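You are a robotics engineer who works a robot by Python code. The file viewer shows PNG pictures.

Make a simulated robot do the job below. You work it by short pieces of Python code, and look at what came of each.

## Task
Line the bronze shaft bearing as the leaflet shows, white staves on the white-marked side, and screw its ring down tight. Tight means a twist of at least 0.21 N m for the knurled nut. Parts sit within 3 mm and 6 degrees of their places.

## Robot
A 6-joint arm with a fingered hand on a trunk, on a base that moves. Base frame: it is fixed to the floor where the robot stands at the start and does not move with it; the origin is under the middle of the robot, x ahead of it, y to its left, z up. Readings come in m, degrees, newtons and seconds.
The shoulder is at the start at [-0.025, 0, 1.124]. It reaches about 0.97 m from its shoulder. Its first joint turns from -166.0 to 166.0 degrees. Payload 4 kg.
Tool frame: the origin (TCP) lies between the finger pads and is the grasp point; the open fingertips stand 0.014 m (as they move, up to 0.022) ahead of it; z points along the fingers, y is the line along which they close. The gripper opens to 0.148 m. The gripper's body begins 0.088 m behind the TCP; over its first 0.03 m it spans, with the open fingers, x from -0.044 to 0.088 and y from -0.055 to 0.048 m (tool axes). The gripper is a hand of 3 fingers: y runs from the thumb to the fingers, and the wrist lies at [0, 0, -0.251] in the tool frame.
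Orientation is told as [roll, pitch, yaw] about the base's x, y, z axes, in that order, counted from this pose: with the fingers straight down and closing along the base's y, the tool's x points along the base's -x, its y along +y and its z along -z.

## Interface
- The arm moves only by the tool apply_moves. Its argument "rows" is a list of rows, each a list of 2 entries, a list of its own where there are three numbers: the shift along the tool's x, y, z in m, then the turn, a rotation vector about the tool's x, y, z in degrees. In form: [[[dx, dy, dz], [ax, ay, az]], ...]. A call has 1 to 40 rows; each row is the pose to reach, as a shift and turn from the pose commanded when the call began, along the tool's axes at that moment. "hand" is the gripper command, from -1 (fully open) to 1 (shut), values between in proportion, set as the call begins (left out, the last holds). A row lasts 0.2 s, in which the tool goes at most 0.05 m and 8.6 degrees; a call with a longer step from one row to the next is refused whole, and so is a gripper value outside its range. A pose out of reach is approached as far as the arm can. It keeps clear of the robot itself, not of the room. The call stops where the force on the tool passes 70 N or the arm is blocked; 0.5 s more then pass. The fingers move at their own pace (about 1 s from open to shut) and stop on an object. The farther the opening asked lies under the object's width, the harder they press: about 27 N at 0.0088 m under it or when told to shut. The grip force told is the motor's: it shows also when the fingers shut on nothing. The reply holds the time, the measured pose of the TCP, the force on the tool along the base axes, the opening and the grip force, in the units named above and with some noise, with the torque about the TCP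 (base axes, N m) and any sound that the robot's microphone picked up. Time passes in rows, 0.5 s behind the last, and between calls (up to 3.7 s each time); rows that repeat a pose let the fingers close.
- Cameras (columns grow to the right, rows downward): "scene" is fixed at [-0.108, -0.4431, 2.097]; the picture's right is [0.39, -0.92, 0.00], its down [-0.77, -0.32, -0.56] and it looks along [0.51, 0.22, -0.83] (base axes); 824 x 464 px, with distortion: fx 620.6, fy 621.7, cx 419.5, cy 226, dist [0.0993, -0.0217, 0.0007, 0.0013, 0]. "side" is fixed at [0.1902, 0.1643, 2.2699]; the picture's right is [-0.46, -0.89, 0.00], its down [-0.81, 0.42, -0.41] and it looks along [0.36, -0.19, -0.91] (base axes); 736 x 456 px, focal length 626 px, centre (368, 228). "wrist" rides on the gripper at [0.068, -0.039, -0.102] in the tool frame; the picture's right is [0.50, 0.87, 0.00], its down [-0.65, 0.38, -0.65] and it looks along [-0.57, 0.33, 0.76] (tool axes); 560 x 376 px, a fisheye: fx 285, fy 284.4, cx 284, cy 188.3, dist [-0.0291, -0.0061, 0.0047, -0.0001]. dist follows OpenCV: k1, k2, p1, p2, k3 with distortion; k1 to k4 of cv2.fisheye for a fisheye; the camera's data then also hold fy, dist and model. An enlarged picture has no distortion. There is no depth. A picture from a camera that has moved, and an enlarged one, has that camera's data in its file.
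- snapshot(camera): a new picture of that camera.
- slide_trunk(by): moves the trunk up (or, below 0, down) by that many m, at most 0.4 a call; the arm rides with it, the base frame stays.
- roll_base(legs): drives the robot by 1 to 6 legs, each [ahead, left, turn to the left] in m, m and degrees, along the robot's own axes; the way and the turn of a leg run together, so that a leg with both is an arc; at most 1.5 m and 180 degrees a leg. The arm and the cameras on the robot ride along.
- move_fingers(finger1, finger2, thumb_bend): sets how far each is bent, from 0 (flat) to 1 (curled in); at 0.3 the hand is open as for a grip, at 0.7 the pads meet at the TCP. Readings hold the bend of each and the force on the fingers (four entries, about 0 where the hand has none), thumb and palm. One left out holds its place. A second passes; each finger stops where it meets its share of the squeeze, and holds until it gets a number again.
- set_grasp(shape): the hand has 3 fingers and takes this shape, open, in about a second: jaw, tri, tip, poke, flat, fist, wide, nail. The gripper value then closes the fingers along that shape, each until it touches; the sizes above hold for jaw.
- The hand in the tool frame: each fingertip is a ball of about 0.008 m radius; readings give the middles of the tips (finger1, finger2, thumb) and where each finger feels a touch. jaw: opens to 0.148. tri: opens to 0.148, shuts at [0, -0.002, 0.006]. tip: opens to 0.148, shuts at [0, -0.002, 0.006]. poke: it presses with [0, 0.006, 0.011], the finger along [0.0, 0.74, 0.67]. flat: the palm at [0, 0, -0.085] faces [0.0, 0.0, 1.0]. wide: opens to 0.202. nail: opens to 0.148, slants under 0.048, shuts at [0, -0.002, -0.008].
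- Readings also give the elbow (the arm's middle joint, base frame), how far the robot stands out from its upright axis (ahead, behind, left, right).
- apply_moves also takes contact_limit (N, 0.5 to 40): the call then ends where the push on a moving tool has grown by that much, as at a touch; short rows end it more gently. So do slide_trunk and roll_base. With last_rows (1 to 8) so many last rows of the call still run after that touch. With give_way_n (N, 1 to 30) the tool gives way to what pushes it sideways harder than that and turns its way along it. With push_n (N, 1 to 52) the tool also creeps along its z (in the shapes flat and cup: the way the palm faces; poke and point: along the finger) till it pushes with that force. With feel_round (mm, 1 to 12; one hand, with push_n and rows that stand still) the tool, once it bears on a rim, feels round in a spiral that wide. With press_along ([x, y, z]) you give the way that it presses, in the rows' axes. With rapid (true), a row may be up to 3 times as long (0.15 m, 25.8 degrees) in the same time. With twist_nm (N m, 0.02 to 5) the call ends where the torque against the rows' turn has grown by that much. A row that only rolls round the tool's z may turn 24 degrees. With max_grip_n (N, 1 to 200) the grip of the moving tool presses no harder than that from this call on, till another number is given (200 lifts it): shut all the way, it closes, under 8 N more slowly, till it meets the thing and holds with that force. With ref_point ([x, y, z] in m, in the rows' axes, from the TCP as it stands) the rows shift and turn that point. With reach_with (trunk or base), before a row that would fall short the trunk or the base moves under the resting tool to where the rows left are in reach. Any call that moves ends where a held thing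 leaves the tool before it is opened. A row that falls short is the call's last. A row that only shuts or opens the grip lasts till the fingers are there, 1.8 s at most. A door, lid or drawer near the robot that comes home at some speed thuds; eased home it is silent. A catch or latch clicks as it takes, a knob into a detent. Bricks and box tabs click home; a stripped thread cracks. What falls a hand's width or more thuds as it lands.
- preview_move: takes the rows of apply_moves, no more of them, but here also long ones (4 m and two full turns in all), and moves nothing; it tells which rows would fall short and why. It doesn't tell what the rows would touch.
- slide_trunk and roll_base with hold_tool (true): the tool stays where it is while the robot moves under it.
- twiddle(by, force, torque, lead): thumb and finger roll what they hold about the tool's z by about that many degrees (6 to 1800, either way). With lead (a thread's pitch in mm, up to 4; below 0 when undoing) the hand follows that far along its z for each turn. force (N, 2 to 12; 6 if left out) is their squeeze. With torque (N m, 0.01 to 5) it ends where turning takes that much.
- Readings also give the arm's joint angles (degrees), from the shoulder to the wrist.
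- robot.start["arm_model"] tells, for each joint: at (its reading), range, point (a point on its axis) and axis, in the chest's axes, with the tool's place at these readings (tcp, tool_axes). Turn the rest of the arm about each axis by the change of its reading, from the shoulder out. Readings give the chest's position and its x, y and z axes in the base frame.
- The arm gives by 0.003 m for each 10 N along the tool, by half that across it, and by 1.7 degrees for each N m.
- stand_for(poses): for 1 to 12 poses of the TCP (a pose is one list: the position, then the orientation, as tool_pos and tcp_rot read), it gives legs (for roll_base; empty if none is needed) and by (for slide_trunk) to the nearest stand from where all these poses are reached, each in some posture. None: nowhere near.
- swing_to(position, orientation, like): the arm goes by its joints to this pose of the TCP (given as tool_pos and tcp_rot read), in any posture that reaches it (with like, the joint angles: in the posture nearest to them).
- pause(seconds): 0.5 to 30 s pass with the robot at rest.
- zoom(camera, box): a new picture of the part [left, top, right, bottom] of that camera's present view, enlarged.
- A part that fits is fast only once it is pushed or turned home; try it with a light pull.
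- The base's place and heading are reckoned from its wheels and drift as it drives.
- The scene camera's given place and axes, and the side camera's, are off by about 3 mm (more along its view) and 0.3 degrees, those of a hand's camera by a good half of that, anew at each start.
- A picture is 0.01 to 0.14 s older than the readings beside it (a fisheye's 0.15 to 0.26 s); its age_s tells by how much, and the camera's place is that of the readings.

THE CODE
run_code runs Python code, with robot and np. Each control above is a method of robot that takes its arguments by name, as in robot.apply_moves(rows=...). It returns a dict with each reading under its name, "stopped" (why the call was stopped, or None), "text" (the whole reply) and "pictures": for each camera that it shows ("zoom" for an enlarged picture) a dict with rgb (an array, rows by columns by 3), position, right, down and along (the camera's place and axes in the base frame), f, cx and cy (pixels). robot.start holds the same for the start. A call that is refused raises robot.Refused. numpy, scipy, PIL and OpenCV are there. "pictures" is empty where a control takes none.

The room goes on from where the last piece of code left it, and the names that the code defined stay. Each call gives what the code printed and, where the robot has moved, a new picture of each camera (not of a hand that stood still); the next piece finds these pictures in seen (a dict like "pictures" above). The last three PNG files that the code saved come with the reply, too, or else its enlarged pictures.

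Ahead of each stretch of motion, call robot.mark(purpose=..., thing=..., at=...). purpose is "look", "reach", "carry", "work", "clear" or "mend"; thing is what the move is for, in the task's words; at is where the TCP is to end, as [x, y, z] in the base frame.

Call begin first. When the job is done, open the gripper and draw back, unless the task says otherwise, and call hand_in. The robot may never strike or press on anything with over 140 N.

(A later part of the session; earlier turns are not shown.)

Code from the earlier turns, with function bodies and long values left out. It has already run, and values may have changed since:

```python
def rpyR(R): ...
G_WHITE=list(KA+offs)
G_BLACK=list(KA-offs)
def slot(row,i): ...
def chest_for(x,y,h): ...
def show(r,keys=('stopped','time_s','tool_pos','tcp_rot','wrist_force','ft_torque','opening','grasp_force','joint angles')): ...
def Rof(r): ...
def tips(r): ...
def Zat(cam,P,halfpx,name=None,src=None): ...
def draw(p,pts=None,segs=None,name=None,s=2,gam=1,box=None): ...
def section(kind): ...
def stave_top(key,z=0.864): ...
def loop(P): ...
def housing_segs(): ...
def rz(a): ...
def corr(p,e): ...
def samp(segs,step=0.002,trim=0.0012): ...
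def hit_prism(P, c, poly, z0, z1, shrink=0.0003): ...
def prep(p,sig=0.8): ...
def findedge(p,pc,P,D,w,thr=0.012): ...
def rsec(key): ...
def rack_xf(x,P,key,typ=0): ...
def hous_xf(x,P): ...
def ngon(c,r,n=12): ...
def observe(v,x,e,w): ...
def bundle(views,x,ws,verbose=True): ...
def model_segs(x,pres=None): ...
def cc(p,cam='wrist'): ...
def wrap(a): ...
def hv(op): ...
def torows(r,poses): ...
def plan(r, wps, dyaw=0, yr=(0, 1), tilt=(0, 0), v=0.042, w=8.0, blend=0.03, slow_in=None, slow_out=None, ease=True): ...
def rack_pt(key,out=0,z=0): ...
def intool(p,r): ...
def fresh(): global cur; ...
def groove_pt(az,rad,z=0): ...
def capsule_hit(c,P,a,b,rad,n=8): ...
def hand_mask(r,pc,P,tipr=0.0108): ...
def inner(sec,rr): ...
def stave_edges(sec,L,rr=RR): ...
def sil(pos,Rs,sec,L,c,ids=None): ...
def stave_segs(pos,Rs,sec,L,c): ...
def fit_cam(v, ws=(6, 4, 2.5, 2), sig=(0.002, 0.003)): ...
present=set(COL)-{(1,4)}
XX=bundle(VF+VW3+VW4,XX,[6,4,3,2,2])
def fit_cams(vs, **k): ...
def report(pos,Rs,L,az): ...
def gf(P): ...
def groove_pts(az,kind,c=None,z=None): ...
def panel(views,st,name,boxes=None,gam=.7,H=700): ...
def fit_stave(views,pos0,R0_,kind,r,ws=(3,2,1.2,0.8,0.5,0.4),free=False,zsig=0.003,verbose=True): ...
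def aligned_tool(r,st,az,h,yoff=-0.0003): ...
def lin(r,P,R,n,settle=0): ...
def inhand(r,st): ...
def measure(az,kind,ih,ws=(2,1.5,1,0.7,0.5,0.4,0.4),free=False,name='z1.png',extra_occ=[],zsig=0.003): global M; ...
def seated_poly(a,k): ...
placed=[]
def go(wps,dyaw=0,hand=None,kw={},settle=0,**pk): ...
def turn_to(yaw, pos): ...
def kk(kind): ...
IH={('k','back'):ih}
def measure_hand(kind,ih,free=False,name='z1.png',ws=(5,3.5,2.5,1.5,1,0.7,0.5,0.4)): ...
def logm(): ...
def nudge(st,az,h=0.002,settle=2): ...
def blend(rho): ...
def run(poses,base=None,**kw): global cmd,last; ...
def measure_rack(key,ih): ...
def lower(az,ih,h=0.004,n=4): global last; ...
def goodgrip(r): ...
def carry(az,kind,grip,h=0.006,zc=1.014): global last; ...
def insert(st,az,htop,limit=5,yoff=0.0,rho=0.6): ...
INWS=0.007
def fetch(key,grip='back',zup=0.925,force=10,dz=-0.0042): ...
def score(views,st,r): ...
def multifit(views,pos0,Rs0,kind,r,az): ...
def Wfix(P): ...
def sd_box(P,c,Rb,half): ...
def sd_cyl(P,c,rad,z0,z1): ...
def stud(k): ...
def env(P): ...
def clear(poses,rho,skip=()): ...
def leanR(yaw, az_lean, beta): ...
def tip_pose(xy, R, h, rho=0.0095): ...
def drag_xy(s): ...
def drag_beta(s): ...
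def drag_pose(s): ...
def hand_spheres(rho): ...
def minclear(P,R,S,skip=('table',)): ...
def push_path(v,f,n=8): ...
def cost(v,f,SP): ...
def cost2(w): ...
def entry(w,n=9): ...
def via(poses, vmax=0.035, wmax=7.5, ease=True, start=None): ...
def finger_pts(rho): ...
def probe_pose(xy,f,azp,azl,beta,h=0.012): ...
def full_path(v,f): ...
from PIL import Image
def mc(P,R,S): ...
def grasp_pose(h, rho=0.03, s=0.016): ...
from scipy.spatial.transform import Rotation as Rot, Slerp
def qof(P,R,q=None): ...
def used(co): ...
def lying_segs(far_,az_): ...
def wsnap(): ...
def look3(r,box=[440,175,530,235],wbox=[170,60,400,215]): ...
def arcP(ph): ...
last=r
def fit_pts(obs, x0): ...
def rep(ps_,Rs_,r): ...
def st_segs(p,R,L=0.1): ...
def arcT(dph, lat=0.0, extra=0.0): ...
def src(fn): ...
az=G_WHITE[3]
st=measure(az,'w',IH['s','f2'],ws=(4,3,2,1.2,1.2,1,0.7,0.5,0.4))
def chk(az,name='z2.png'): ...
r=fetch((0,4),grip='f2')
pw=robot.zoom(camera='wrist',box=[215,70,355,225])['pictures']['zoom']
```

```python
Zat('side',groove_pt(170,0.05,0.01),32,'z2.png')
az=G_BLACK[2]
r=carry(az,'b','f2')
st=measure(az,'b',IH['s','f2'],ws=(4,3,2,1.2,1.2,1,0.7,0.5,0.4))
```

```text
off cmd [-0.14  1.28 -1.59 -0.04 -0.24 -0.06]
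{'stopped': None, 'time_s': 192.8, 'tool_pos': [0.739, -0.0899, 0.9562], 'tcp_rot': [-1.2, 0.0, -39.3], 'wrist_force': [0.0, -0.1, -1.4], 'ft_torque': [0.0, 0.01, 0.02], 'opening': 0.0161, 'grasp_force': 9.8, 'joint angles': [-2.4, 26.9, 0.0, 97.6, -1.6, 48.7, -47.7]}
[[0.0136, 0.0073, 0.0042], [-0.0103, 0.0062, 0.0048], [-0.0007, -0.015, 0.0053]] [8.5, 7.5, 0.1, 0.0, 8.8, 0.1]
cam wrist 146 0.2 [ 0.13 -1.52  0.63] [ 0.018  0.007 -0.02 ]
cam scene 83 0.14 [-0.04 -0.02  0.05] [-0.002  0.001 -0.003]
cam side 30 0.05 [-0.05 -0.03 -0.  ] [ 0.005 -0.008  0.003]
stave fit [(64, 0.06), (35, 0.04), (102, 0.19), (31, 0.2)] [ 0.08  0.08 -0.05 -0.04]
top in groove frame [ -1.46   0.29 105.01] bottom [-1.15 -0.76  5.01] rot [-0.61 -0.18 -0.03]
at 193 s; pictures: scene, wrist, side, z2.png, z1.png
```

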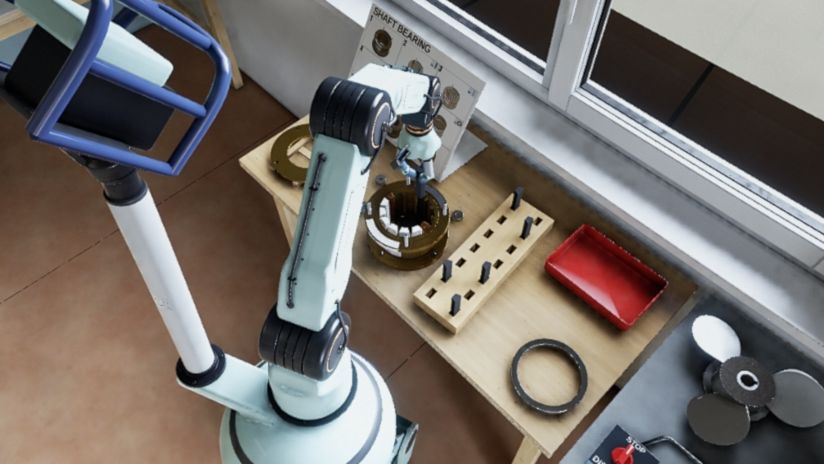

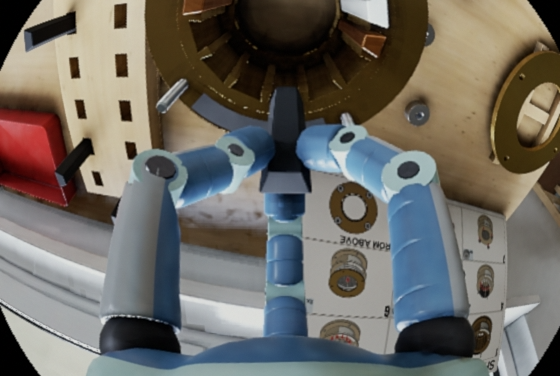

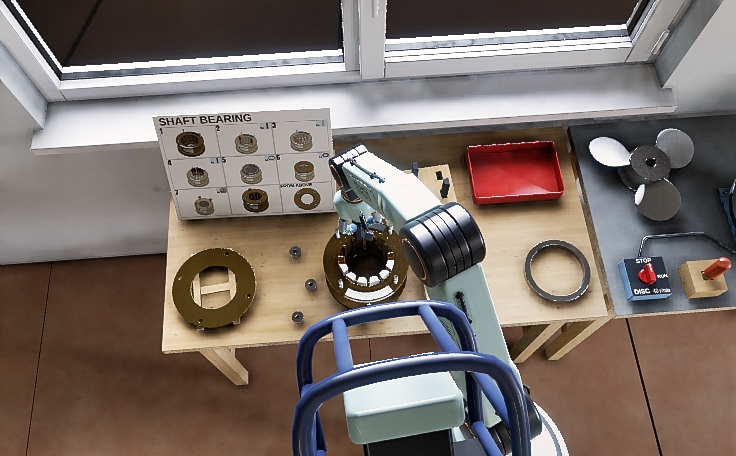

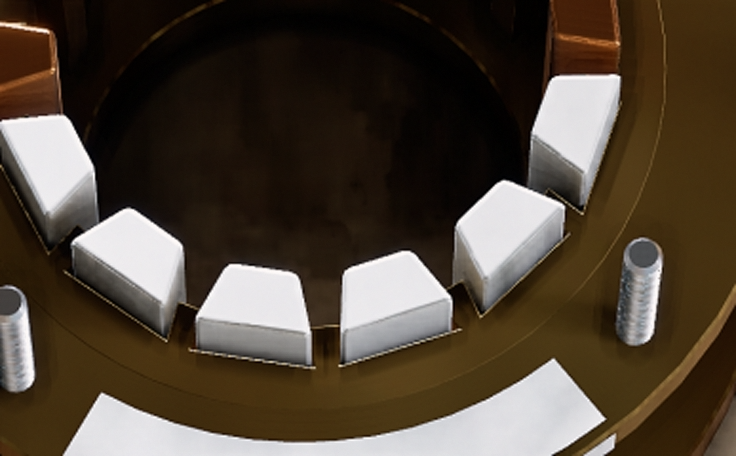

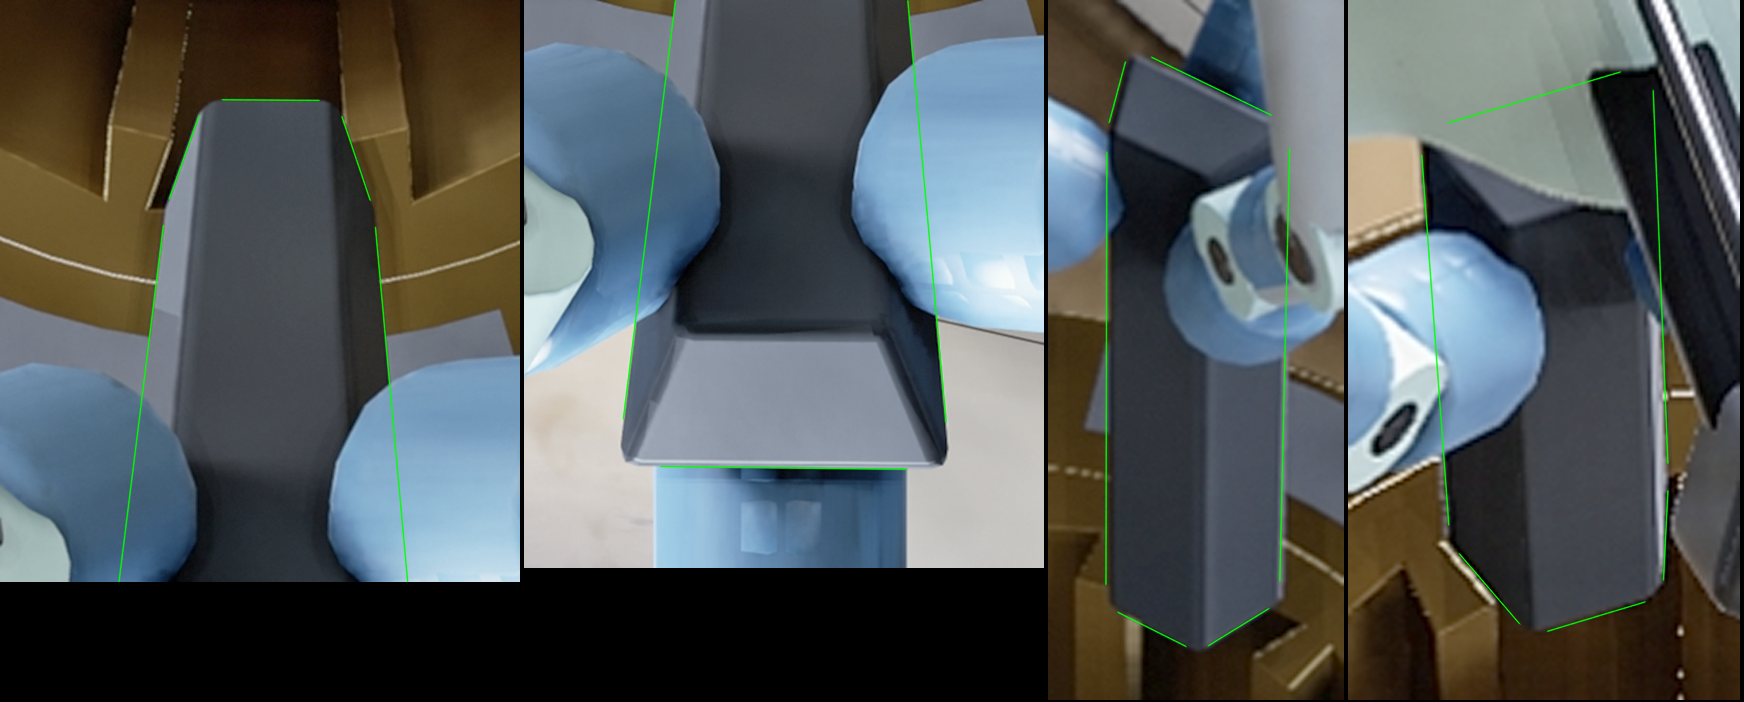

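```python
def cycle(az_,htop,nxt,grip,az2):
    global st,az,r
    r=insert(st,az_,htop)
    if r['stopped']: 
        chk(az_); return
    placed.append((az_,'b'))
    r=fetch(nxt,grip=grip)
    Zat('side',groove_pt(0,0.02,0.01),36,'z2.png')
    if goodgrip(r):
        az=az2
        r=carry(az,'b',grip)
        st=measure(az,'b',IH['s',grip],ws=(4,3,2,1.2,1.2,1,0.7,0.5,0.4))
    else: print('BAD GRIP')
r=insert(st,az,0.026)
chk(az)
```

```text
off cmd [ 0.2   0.77 -0.75  0.08  0.09 -0.02]
{'stopped': None, 'time_s': 196.8, 'tool_pos': [0.7386, -0.0909, 0.8773], 'tcp_rot': [-0.8, -0.2, -39.2], 'wrist_force': [1.1, 1.2, -0.9], 'ft_torque': [0.0, -0.02, -0.01], 'opening': 0.0161, 'grasp_force': 10.1, 'joint angles': [-2.1, 34.5, 0.0, 99.8, -1.6, 38.4, -47.8]}
aim [ 0.7386 -0.0913  0.8771] [[0.0136, 0.0073, 0.0042], [-0.0103, 0.0062, 0.0048], [-0.0007, -0.015, 0.0053]] [8.6, 7.3, 0.0, 0.1, 9.2, 0.0]
at 197 s; pictures: scene, wrist, side, z2.png
```

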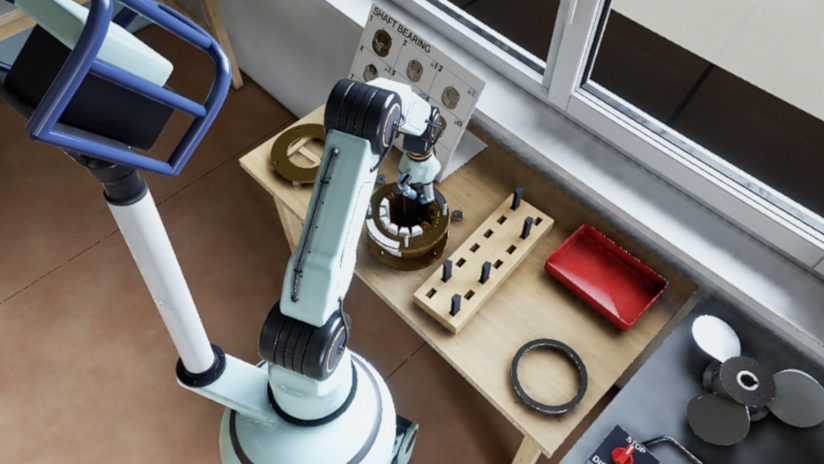

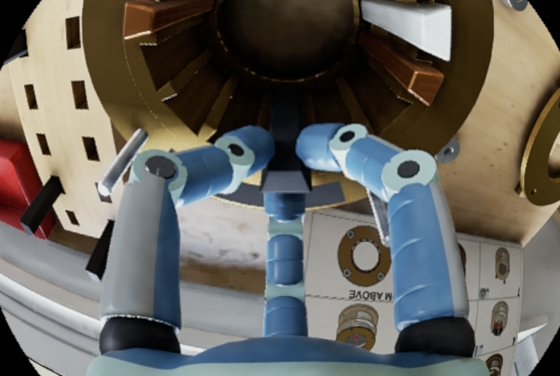

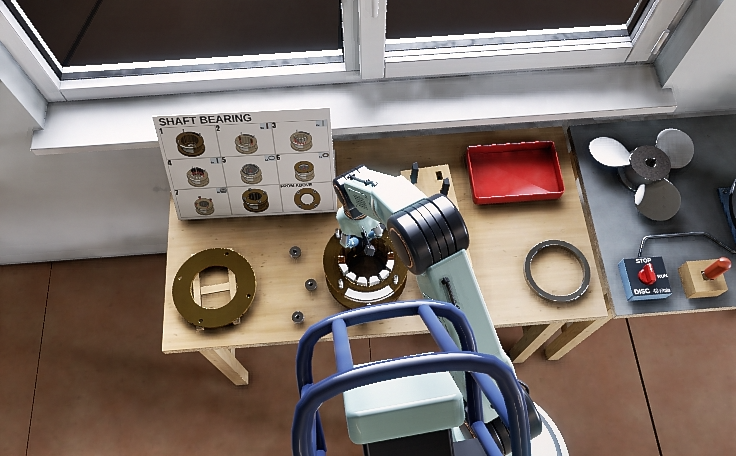

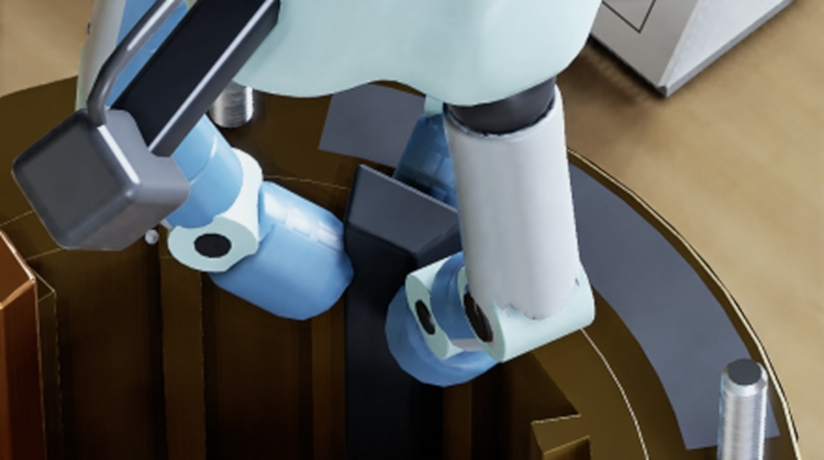

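```python
def nextone(nxt,grip,az2):
    global st,az,r
    placed.append((az,'b'))
    r=fetch(nxt,grip=grip)
    Zat('side',groove_pt(0,0.0,0.01),40,'z2.png')
    if goodgrip(r):
        az=az2
        r=carry(az,'b',grip)
        st=measure(az,'b',IH['s',grip],ws=(4,3,2,1.2,1.2,1,0.7,0.5,0.4))
    else: print('BAD GRIP')
nextone((0,6),'f2',G_BLACK[1])
```

```text
off cmd [-1.5   0.37 -1.2   0.01  0.14 -0.03]
off cmd [-1.28  0.81 -1.22  0.01  0.12 -0.02]
{'stopped': None, 'time_s': 202.6, 'tool_pos': [0.8474, -0.3088, 0.8606], 'tcp_rot': [-0.1, -0.1, -138.3], 'wrist_force': [0.5, 0.5, -0.7], 'ft_torque': [0.01, 0.01, 0.04], 'opening': 0.0123, 'grasp_force': 10.2, 'joint angles': [17.8, 55.4, 0.0, 59.3, 2.6, 58.1, 28.9]}
[ 0.8489 -0.3097  0.862 ] [[0.0121, 0.0066, 0.0064], [-0.0138, 0.0078, 0.0059], [-0.0003, -0.0133, 0.0061]] [[0.0074, 0.0052, 0.0067], [-0.0095, 0.005, 0.0061], [0.0005, -0.0072, 0.0057]] [8.7, 9.2, 0.1, 0.0, 9.0, 0.0]
in hand guess [-9.4  5.5 -6.8] [-5.4  5.3 94.4]
off cmd [ 0.19  0.04 -1.92 -0.18  0.02  0.07]
{'stopped': None, 'time_s': 208.2, 'tool_pos': [0.7343, -0.0648, 0.9559], 'tcp_rot': [-0.1, -2.4, -12.5], 'wrist_force': [0.1, 0.6, 0.0], 'ft_torque': [0.04, -0.03, 0.02], 'opening': 0.0119, 'grasp_force': 10.2, 'joint angles': [-5.0, 24.8, 0.0, 101.5, -2.0, 43.9, -71.4]}
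[[0.0103, 0.0034, 0.0037], [-0.0149, 0.0055, 0.005], [0.0009, -0.0071, 0.0032]] [8.8, 9.3, 0.0, 0.0, 3.1, 0.0]
cam wrist 100 0.13 [-0.14 -0.58  0.55] [ 0.    -0.006  0.004]
cam scene 70 0.12 [-0.07 -0.    0.05] [-0.006 -0.003 -0.011]
cam side 14 0.03 [-0.04 -0.04  0.01] [ 0.007 -0.007  0.001]
stave fit [(61, 0.05), (46, 0.03), (64, 0.16), (24, 0.07)] [ 0.15  0.06 -0.03 -0.01]
top in groove frame [ -4.66   1.67 105.63] bottom [ 7.57 -2.07  6.46] rot [ -0.71  -7.36 -22.94]
at 208 s; pictures: scene, wrist, side, z2.png, z1.png
```

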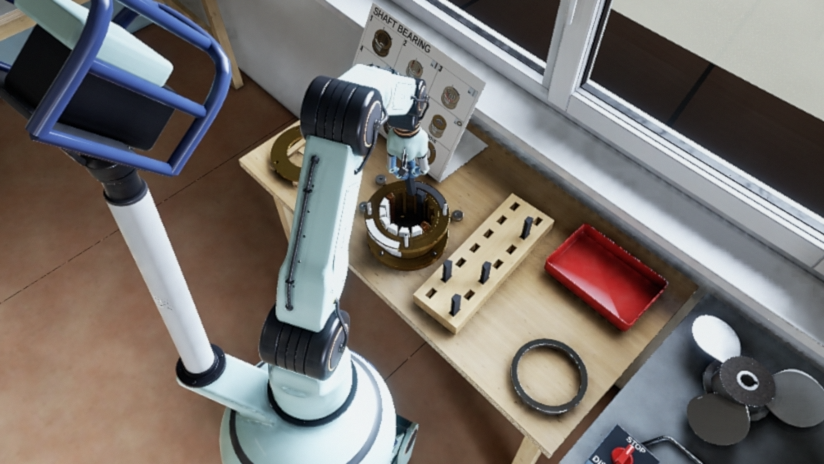

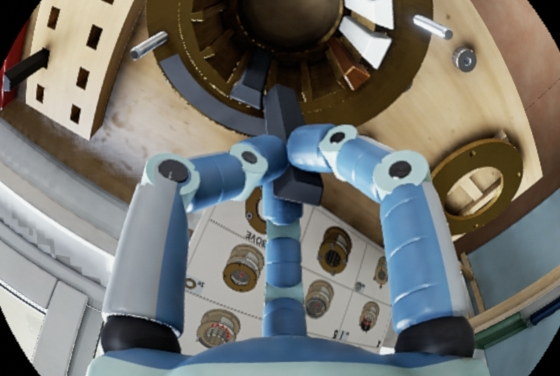

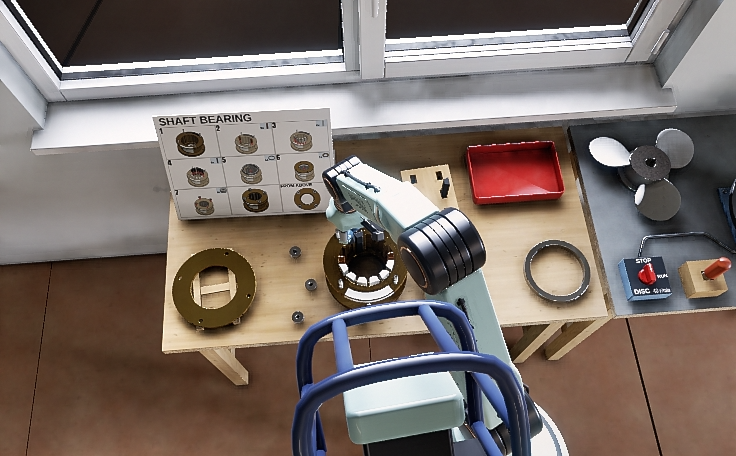

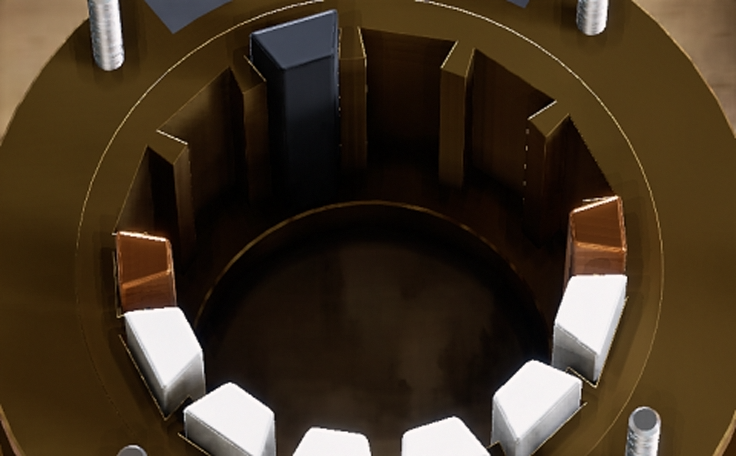

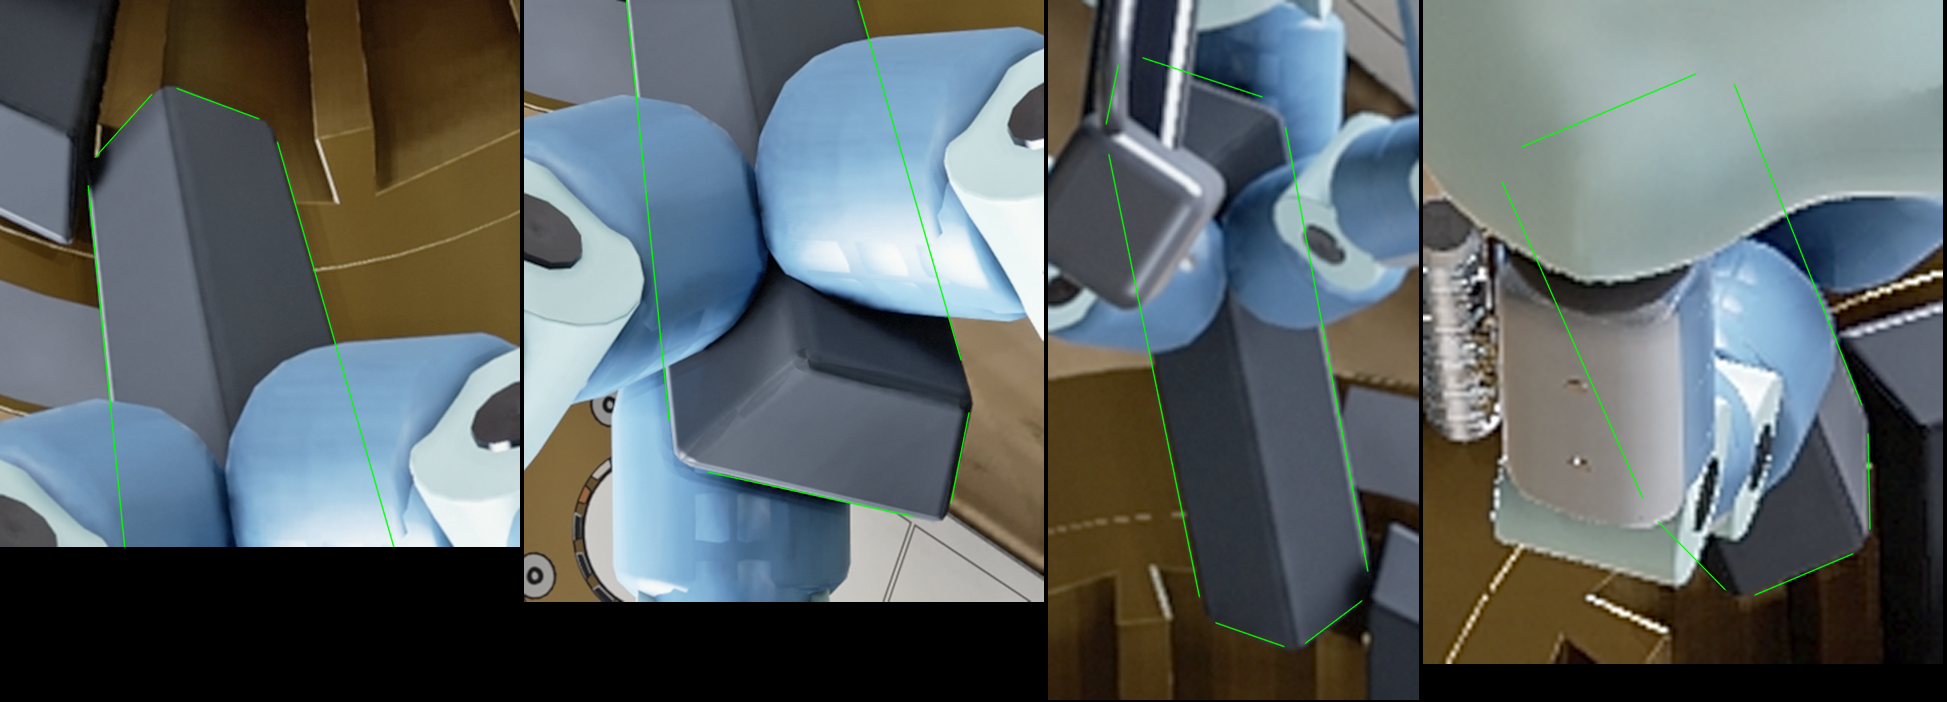

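```python
print(src(aligned_tool)); print(src(nudge)); print(src(inhand)); print(src(goodgrip)); print(INWS)
ih=inhand(last,st); print(ih)
P1,R1=aligned_tool(last,st,az,0.005)
print(P1,rpyR(R1))
Rc_=Rof(last);Pc_=np.array(last['tool_pos']); bl=ih[0]+ih[1]@np.array([0,-0.007,-0.1])
b0_=Pc_+Rc_@bl; b1_=P1+R1@bl; sl=Slerp([0,1],Rot.from_matrix([Rc_,R1]))
PP=[]
for t,u in ((0.1,0.25),(0.35,0.6),(0.65,0.85),(0.9,1),(1,1)):
    R=sl(t).as_matrix(); PP.append((b0_*(1-u)+b1_*u-R@bl,R))
print(clear(PP,0.014)); P2,R2=aligned_tool(last,st,az,0.060-0.1); print(clear([(P2,R2)],0.014),clear([(P2,R2)],0.026))
```

```text
rz az KA - XX 3 [] + 90 - () =>Rg
 groove_pt az 0.0659 yoff + 3 [] + () =>('top', 'Rg')
 st 1 [] T @ =>D
 D np array r tool_pos [] () st 0 [] - @ top + D Rof r () @
aligned_tool last h 0.0 () =>('P', 'R')
 robot mark carry THING P tolist () ('purpose', 'thing', 'at') ;
 run 1 settle + * () =>r
 show r () ;
 r
Rof r () =>('R', 'R')
 T st 0 [] r tool_pos [] - @ R T st 1 [] @
np array r fingertips [] () =>t
 np linalg norm t None None None 2 [] 1 ('axis',) =>rho
 np degrees np arctan2 t None None 1 [] t None None 0 [] () () =>ang
 r stopped [] None <IF_FALSE> ;
 rho min () 0.0095 > <IF_FALSE> ;
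 rho max () 0.018 < <IF_FALSE> ;
 np abs wrap ang (30, 150, -90) - () () max () 16 < <IF_FALSE> ;
 np ptp t None None 2 [] () 0.003 < =>ok
 ok <_IF_TRUE> print GRIP NOT AS EXPECTED () ;
 ok
0.007
(array([-0.0081,  0.0101, -0.0083]), array([[-0.1252, -0.9921, -0.0129],
       [-0.9848,  0.1227,  0.1229],
       [-0.1204,  0.0281, -0.9923]]))
[ 0.7373 -0.0719  0.9543] [ 7.0619 -0.7381 10.278 ]
{}
{'staves': (13.5, 0, 'tip'), 'stud': (5.5, 0, 'link')} {'staves': (12.1, 0, 'tip'), 'stud': (-2.6, 0, 'link')}
at 208 s; pictures: none, as the robot has not moved
```

```python
robot.mark(purpose='carry',thing='black stave',at=P1.tolist())
r=run(PP,base=last)
last=robot.pause(seconds=0.5)
print(last['fingertips'],last['finger forces'])
st=measure(az,'b',ih,ws=(4,3,2,1.2,1.2,1,0.7,0.5,0.4))
for h_ in (0.062,0.065,0.068):
    P2,R2=aligned_tool(last,st,az,h_-0.1); print(h_,clear([(P2,R2)],0.014),clear([(P2,R2)],0.026))
```

```text
off cmd [ 0.66 -0.03  0.89  0.15  0.02  0.19]
[[0.011, 0.0036, 0.0038], [-0.0149, 0.0055, 0.005], [0.0009, -0.0071, 0.0032]] [9.7, 10.0, 0.1, 0.0, 2.7, 0.1]
cam wrist 80 0.1 [0.18 0.04 0.47] [-0.012 -0.001  0.   ]
cam scene 70 0.1 [-0.07  0.01  0.05] [-0.005 -0.003 -0.003]
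cam side 42 0.07 [-0.04 -0.05  0.05] [ 0.006 -0.007  0.005]
stave fit [(61, 0.05), (45, 0.02), (74, 0.18), (76, 0.11)] [ 0.2   0.12 -0.01  0.08]
top in groove frame [ -0.27   0.31 106.51] bottom [0.49 0.33 6.51] rot [ 0.01 -0.44 -1.03]
0.062 {'staves': (16.3, 0, 'tip'), 'stud': (7.8, 0, 'link')} {'staves': (14.7, 0, 'tip'), 'stud': (-0.2, 0, 'tip')}
0.065 {'staves': (19.3, 0, 'tip'), 'stud': (9.9, 0, 'link')} {'staves': (17.7, 0, 'tip'), 'stud': (1.4, 0, 'tip')}
0.068 {'staves': (22.3, 0, 'tip'), 'stud': (11.6, 0, 'link')} {'staves': (20.7, 0, 'tip'), 'stud': (3.6, 0, 'tip')}
at 210 s; pictures: scene, wrist, side, z1.png
```

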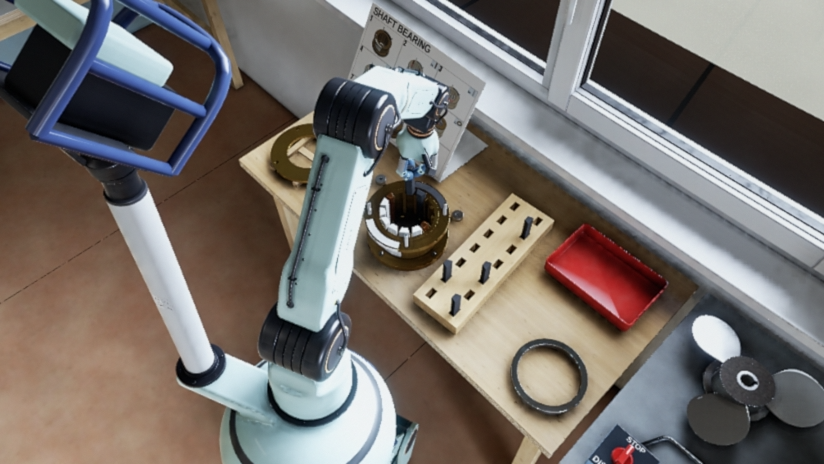

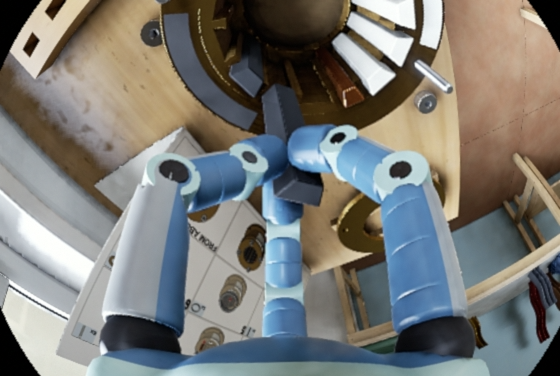

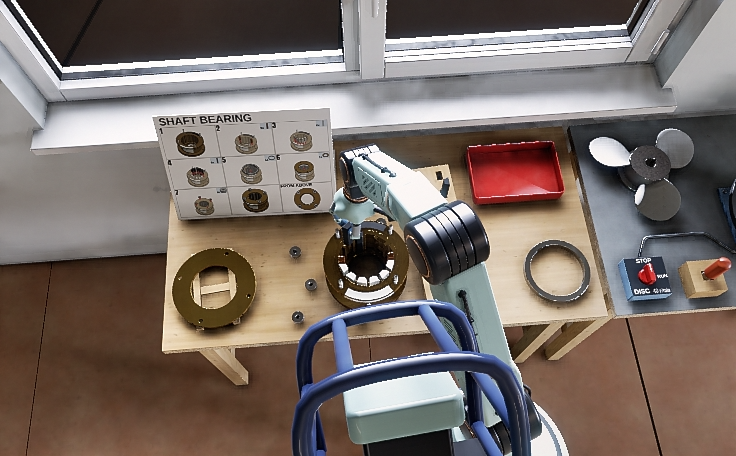

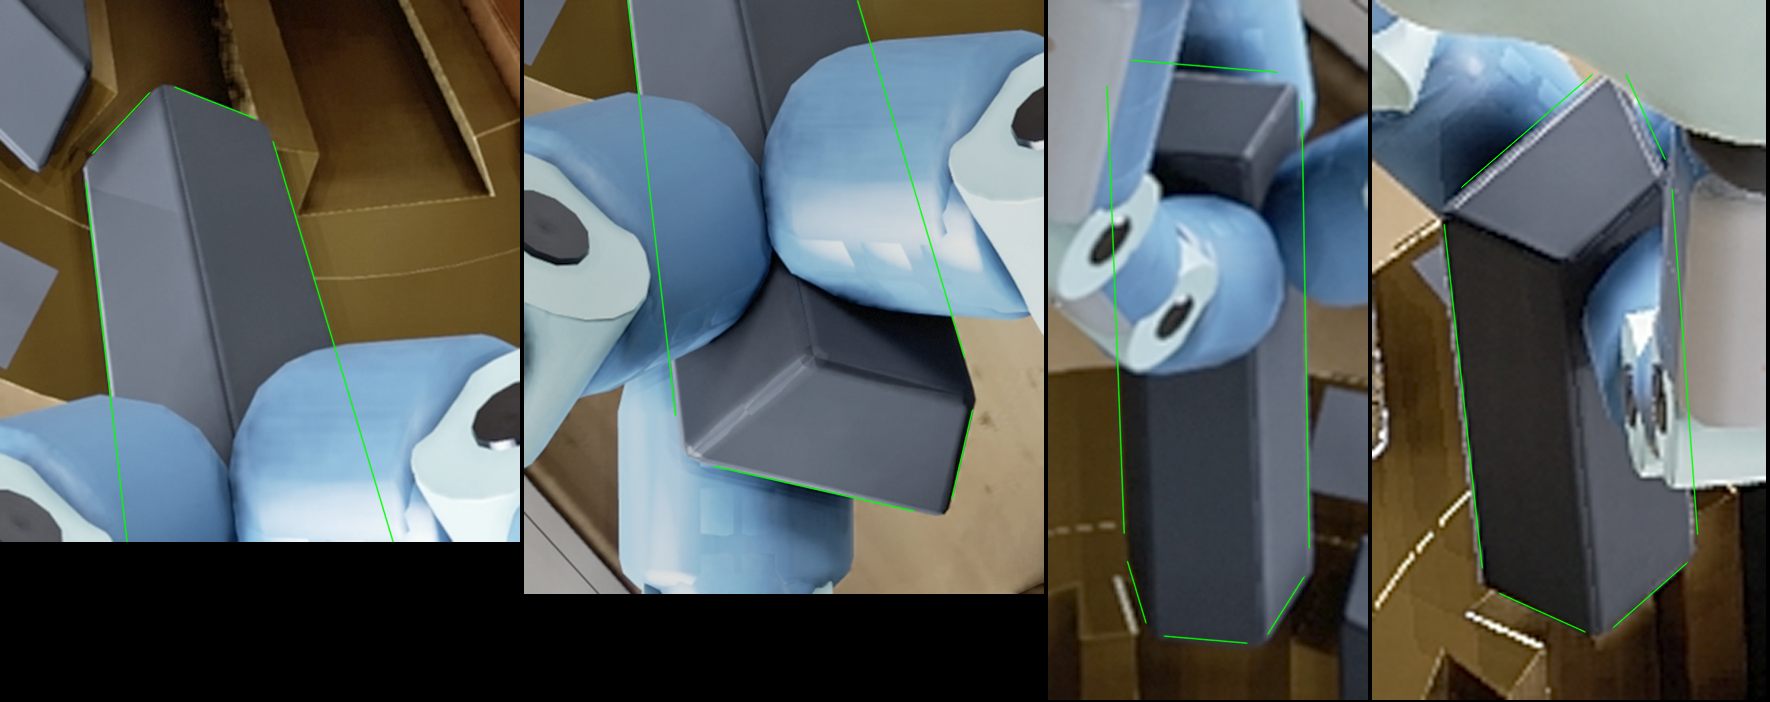

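```python
r=insert(st,az,0.066)
Zat('scene',groove_pt(az,0.06,0.02),28,'z2.png'); Zat('side',groove_pt(az,0.06,0.02),28,'z1.png')
```

```text
off cmd [-1.28  0.2  -1.32 -0.02  0.03  0.01]
{'stopped': None, 'time_s': 212.7, 'tool_pos': [0.7358, -0.0723, 0.9144], 'tcp_rot': [7.7, -0.6, 11.3], 'wrist_force': [-0.1, -0.5, -0.6], 'ft_torque': [-0.03, 0.01, -0.01], 'opening': 0.012, 'grasp_force': 9.9, 'joint angles': [0.0, 30.8, 0.0, 99.4, 11.1, 43.7, -109.8]}
aim [ 0.7374 -0.0725  0.9162] [[0.011, 0.0036, 0.0038], [-0.0149, 0.0055, 0.005], [0.0007, -0.008, 0.004]] [10.3, 10.7, 0.0, 0.0, 1.2, 0.0]
at 213 s; pictures: scene, wrist, side, z2.png, z1.png
```

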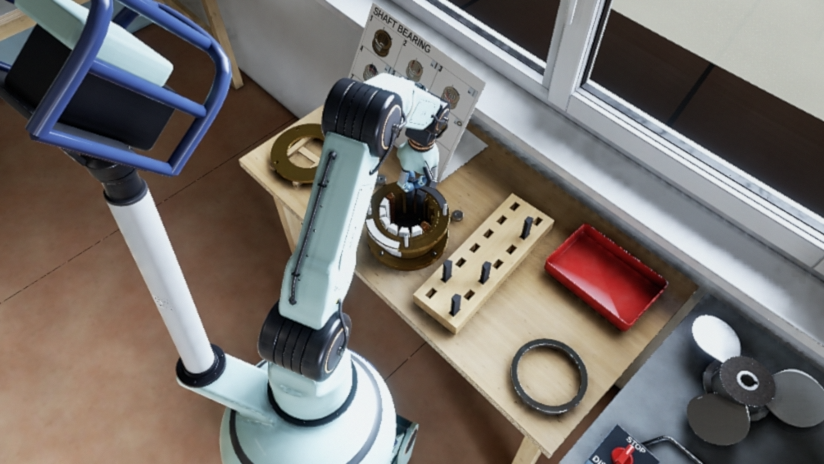

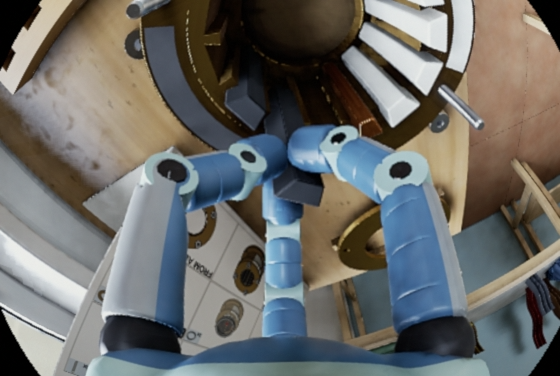

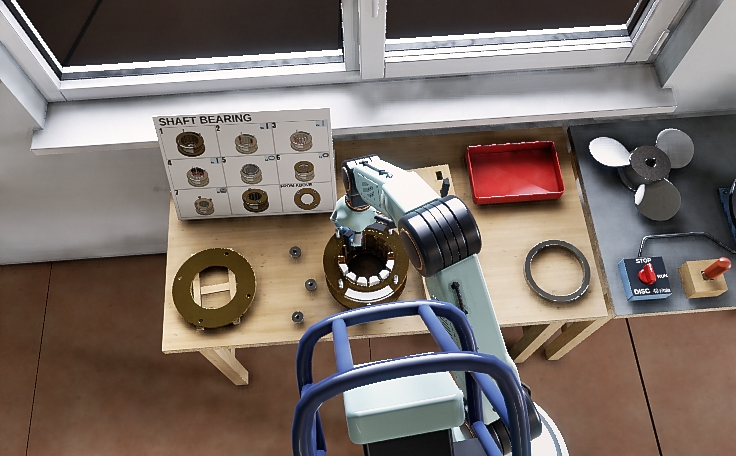

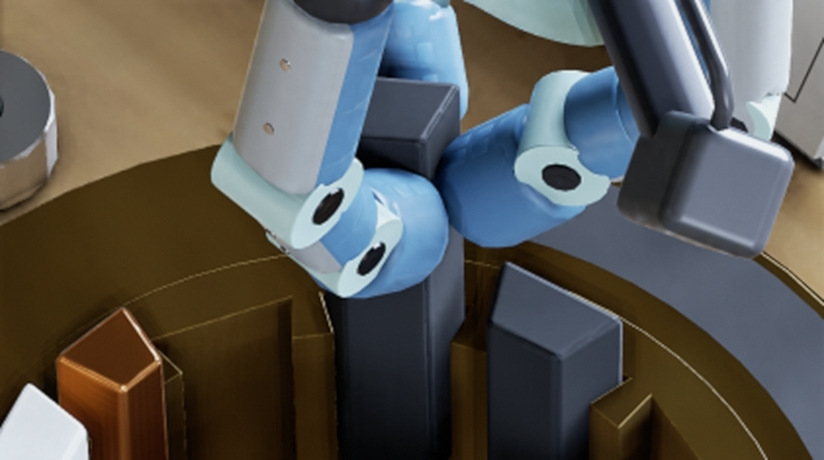

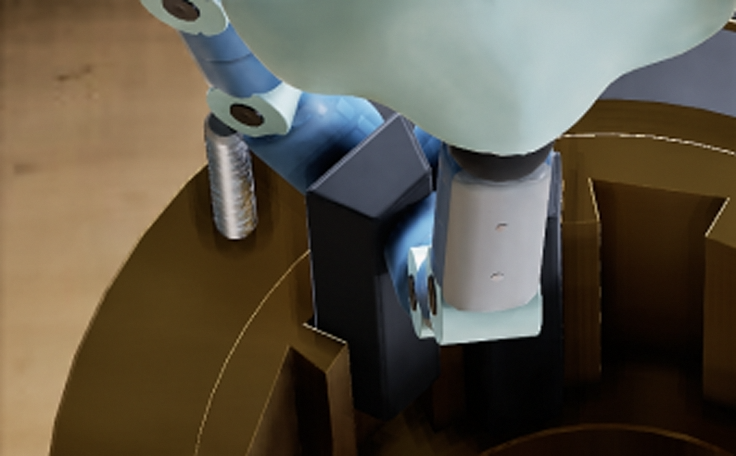

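```python
print(src(rack_pt)); print(src(measure_rack)); print(src(fit_stave)[:1500])
def rack_pose(key):
    Rr=rz(XX[7]+180); return rack_pt(key,0,0),Rr
ims=[]
for key in sorted(present):
    P=rack_pt(key,0,-0.01); row=[]
    for cam in ('scene','side'):
        p=Zat(cam,P,14); c=cc(p,cam)
        draw(c,segs=st_segs(*rack_pose(key))[:4],name='tmp.png',s=1)
        im=Image.open('tmp.png'); w_,h_=im.size; row.append(np.array(im.crop((w_//2-220,0,w_//2+220,440)))[:,:,:3])
    ims.append(np.vstack(row))
Image.fromarray(np.hstack(ims)).save('z1.png'); print(sorted(present))
```

```text
rack_xf XX np array 0 out neg z () key () 0 []
last =>r
 Rof r () =>('R', 'R')
 ih 0 [] @ r tool_pos [] + =>('pos0', 'R')
 ih 1 [] @ =>Rs0
 Z wrist (225, 30, 355, 160) () =>Wa
 Z wrist (165, 0, 405, 240) () =>Wh
 Z wrist (235, 120, 335, 220) () =>Wt
 rack_pt key 0 -0.05 () =>c
 Zat side c 61 () =>Sd
 Zat scene c 69 () =>Sc
 fit_cams dict Wa wrist r r 2.5 present ('p', 'cam', 'what', 'r', 'ws', 'present') dict Wh wrist r r 1.5 present ('p', 'cam', 'what', 'r', 'ws', 'present') () =>ew
 fit_cams dict Sc scene r r present ('p', 'cam', 'what', 'r', 'present') (3, 2) ('ws',) =>ec
 fit_cams dict Sd side r r present ('p', 'cam', 'what', 'r', 'present') (3, 2) ('ws',) =>es
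 Wa corr () Wt corr () Sc corr () Sd corr () =>views
 fit_stave Rs0 COL key [] r (3, 2, 1.5, 1, 0.7, 0.5, 0.4) ('ws',) =>st
 panel views st z1.png 1 ('gam',) ;
 rack_pt key 0 XX 10 [] neg () =>g
 print top Rp T st 0 [] g - @ 1000 * round 2 () bottom Rp T st 0 [] st 1 [] None None 2 [] SL * - g - @ 1000 * round 2 () np degrees Rot from_matrix Rp T st 1 [] @ () as_rotvec () () round 2 () () ;
 draw corr () model_segs XX () z2.png ('segs', 'name') ;
 st
len views () =>nv
 np zeros 10 2 nv * + () =>y
 views =>('p', 'pc')
 np linalg norm pc position [] pos0 - () 0.5 > <BACKWARD> ;
 =>pc
 =>p
 =>fixed
 np r_ 0.003 0.003 zsig 0.05 0.05 0.08 free <IF_FALSE> (0.004, 0.0007, 0.0007, 0.0007) <_FORWARD> 1e-05 4 * np repeat fixed =>('f_', 'f_')
 <IF_FALSE> 0.2 <_FORWARD> 0.001 <BACKWARD> ;
 =>f_
 2 () [] =>sg
 R0_ kind pos0 <code object unp at 0x7fe0240cbb90, file "code29", line 6> =>unp
 ws =>w
 =>ob
 zip views fixed () =>('p', 'pc')
 =>fx
 sil unp y () pc position [] =>P
 =>D
 =>ids
 position [] - pc along [] @ mean () =>dist
 findedge P D max 2 w 0.001 * pc f [] * dist / () fx <IF_FALSE> 0.012 <_FORWARD> 0.008 ('thr',) =>q
 =>n
 =>ok
 ok hand_mask P () &= =>ok
 fx <IF_FALSE> w 1.3 bool(>) <IF_FALSE> ok False &= =>ok
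 ob append ids ok [] q ok [] n ok [] () ;
 <BACKWARD> ;
 (False,) fixed ob sg unp views w <code object f at 0x55b4aac57cf0, file "code29", line 14> =>f
 least_squares f y sg 12 ('x_scale', 'max_nfev') x =>y
 <BACKWARD> ;
 verbose <IF_FALSE> print stave fit y True () =>a
 len a () <_IF_TRUE> <BACKWARD> len a () round float np median np abs a () () () 2 () <BACKWARD> ;
 =>a
 y 10 None np repeat fixed 2 () [] round 2 () () ;
 unp y () y ;
 =>pc
 =>p
 ;
 =>f_
 ;
 =>a

[(0, 1), (1, 0), (1, 2), (1, 5)]
at 213 s; pictures: tmp.png, z1.png
```

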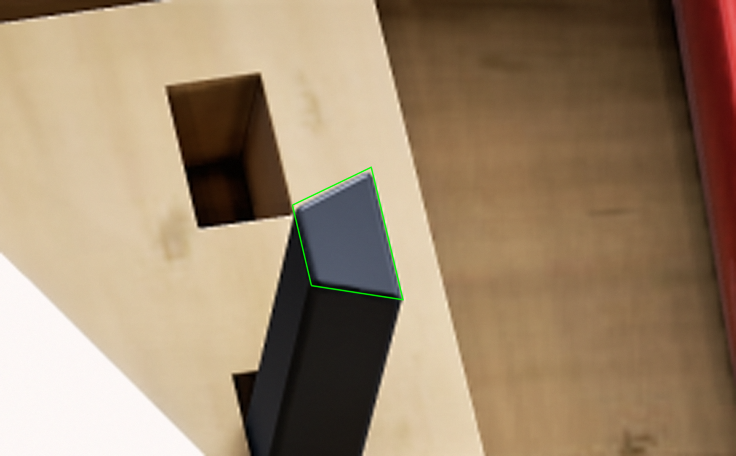

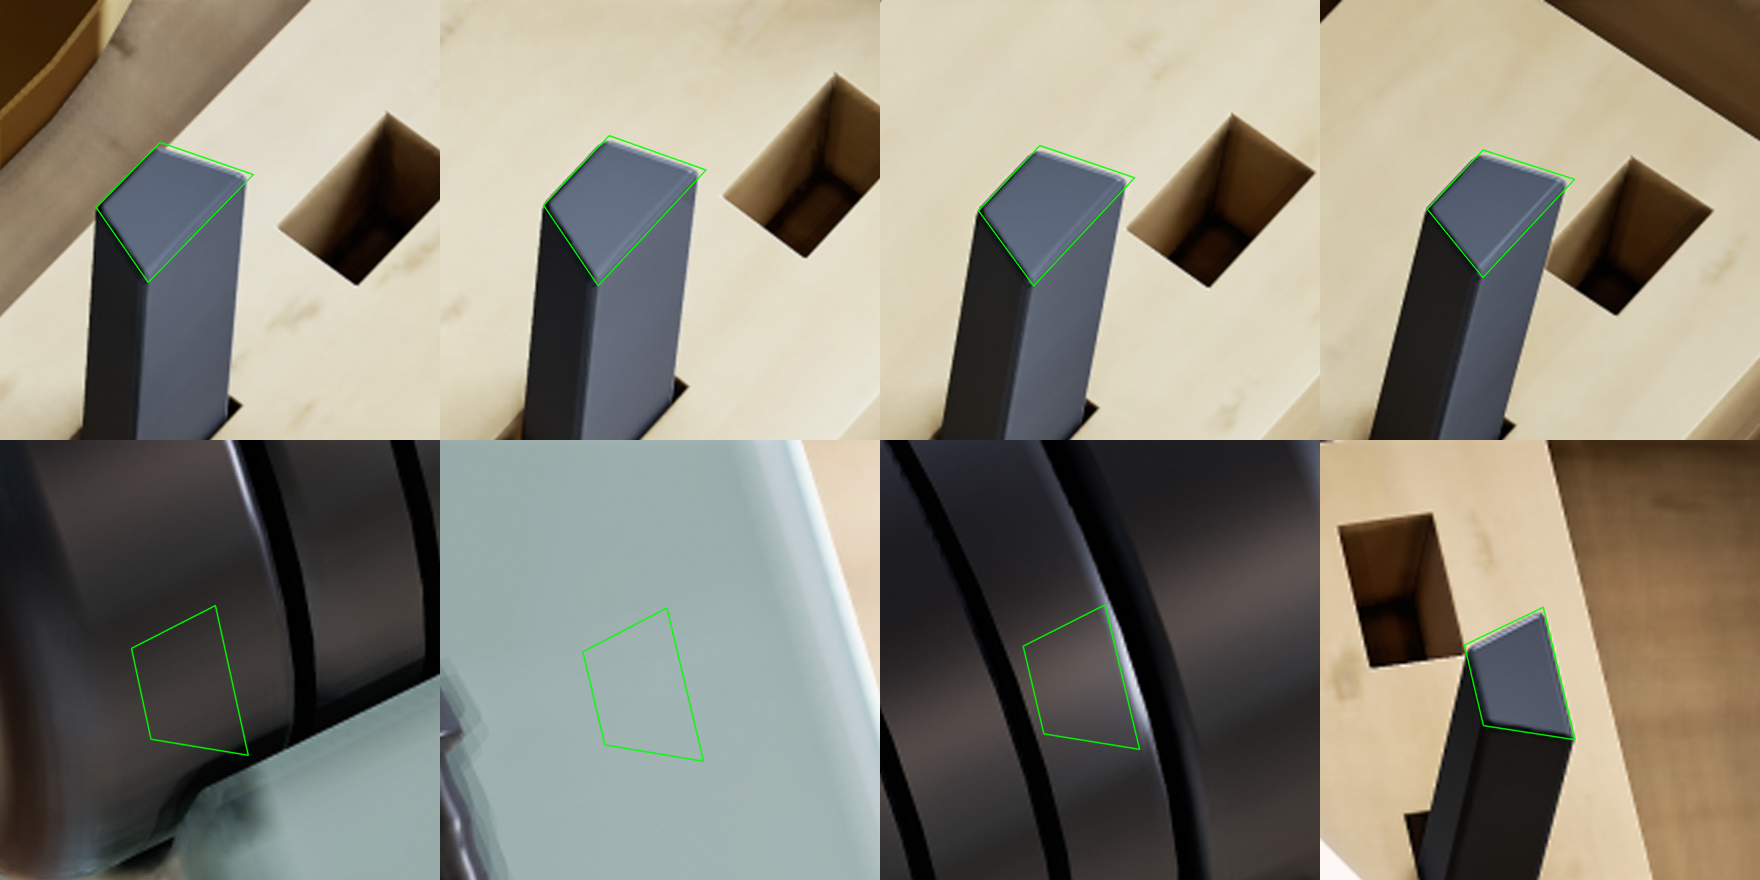

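```python
INWS=0.005
def nextone(nxt,grip,az2):
    global st,az,r
    placed.append((az,'b'))
    r=fetch(nxt,grip=grip)
    Zat('side',groove_pt(0,0.0,0.01),40,'z2.png')
    t=np.array(r['fingertips']); rho=np.linalg.norm(t[:,:2],axis=1); i={'back':2,'f2':1}[grip]
    span=rho[i]+0.5*np.delete(rho,i).mean(); print('span',span)
    if goodgrip(r):
        az=az2
        r=carry(az,'b',grip,h=0.006 if span<0.0215 else 0.024)
        st=measure(az,'b',IH['s',grip],ws=(4,3,2,1.2,1.2,1,0.7,0.5,0.4))
    else: print('BAD GRIP')
print(src(go)); print(src(plan)[:1800])
```

```text
plan cmd pk =>poses
 dict kw () =>('k', 'poses')
 poses -1 [] settle * += =>poses
 hand <_IF_NONE> hand =>None
 len poses () 40 bool(>) <IF_FALSE> len poses () 2 // =>n
 run poses None n base cmd k ;
 None =>poses
 run poses base cmd k
np array r tool_pos [] float () wps =>a
 np array a float () <BACKWARD> ;
 =>a
 + =>('pts', 'pts')
 0 [] =>dense
 range 1 len pts () 1 - () =>i
 1 - i 2 + =>('a', 'b')
 =>c
 np ndim blend () <IF_FALSE> 1 - [] <_FORWARD> blend =>bl
 np linalg norm - () =>l1
 np linalg norm c b - () =>l2
 min bl l1 i 1 bool(==) <IF_FALSE> 0.95 <_FORWARD> 0.5 * () =>k1
 min bl l2 i len pts () 2 - bool(==) <IF_FALSE> 0.95 <_FORWARD> 0.5 * () =>k2
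 b - max l1 1e-09 () / k1 * + =>s
 b c b - max l2 1e-09 () / k2 * + =>e
 dense np linspace 0 1 15 () =>t
 1 t - 2 ** s * 2 t * 1 t - * b * + t t * e * + <BACKWARD> ;
 =>t
 += =>dense
 <BACKWARD> ;
 np array -1 [] + () =>dense
 np r_ 0 np cumsum np linalg norm np diff dense 0 ('axis',) 1 ('axis',) 1e-09 + () [] =>L
 np linspace 0 1 2001 () =>u
 np c_ range 3 () =>k
 np interp u L -1 [] * L dense None None k [] () <BACKWARD> ;
 =>k
 [] T =>P
 np clip u yr 0 [] - yr 1 [] yr 0 [] - / 0 1 () =>f
 f f * 3 2 f * - * =>f
 dyaw f * =>Y
 L -1 [] 2000 / =>ds
 np full 2000 v () =>vv
 u 1 None u None -1 + 2 / L -1 [] * =>sm
 ease <IF_FALSE> np minimum vv slow_out <_IF_TRUE> ;
 0.012 0.6 sm * + () =>vv
 np minimum vv slow_in <_IF_TRUE> ;
 0.006 0.45 L -1 [] sm - * + () =>vv
 np r_ 0 np cumsum np maximum ds vv / np abs np diff Y () () w / () () [] =>T
 max 1 int np ceil T -1 [] 1e-06 - () () () =>n
 np interp np arange 1 n 1 + () n / T -1 [] * T u () =>uu
 np array r tcp_rot [] float () =>r0
 Rof r () =>Rs
 Rot from_matrix Rs Rrpy 0 0 r0 2 [] () T @ () as_rotvec () =>tl0
 np radians tilt 0 [] tilt 1 [] 0 () =>tl1
 =>out
 uu =>a
 np interp a u f () =>g
 tl0 1 g - * tl1 g * + =>tl
 out append np array range 3 () =>k
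 np interp a u P None None k [] () <BACKWARD> ;
 =>k
 () Rot from_rotvec tl () as_matrix () Rrpy 0 0 r0 2 [] np interp a u Y () + () @ () ;
 <BACKWARD>
at 213 s; pictures: none, as the robot has not moved
```

```python
nextone((1,5),'f2',G_BLACK[0])
```

```text
off cmd [ 1.57 -1.34 -0.2   0.07  0.07  0.27]
off cmd [ 1.44 -1.04 -0.17  0.06  0.06  0.23]
{'stopped': None, 'time_s': 219.9, 'tool_pos': [0.7755, -0.3621, 0.8618], 'tcp_rot': [-0.1, 0.0, -138.0], 'wrist_force': [0.6, 0.1, 0.1], 'ft_torque': [0.0, 0.0, 0.01], 'opening': 0.0132, 'grasp_force': 6.8, 'joint angles': [24.7, 47.8, 0.0, 76.1, 4.4, 49.3, 20.3]}
[ 0.7738 -0.3609  0.862 ] [[0.0155, 0.0095, 0.0057], [-0.0107, 0.007, 0.0059], [0.0004, -0.014, 0.0063]] [[0.0094, 0.0041, 0.006], [-0.0052, 0.0033, 0.0059], [0.001, -0.0085, 0.0062]] [5.3, 4.7, 0.0, 0.0, 5.7, 0.1]
in hand guess [-5.8  5.6 -5.6] [-4.8  0.6 95.6]
span 0.02083266383629845
GRIP NOT AS EXPECTED [0.0182 0.0128 0.014 ] [ 31.5043 146.8071 -88.3634]
BAD GRIP
at 220 s; pictures: scene, wrist, side, z2.png
```

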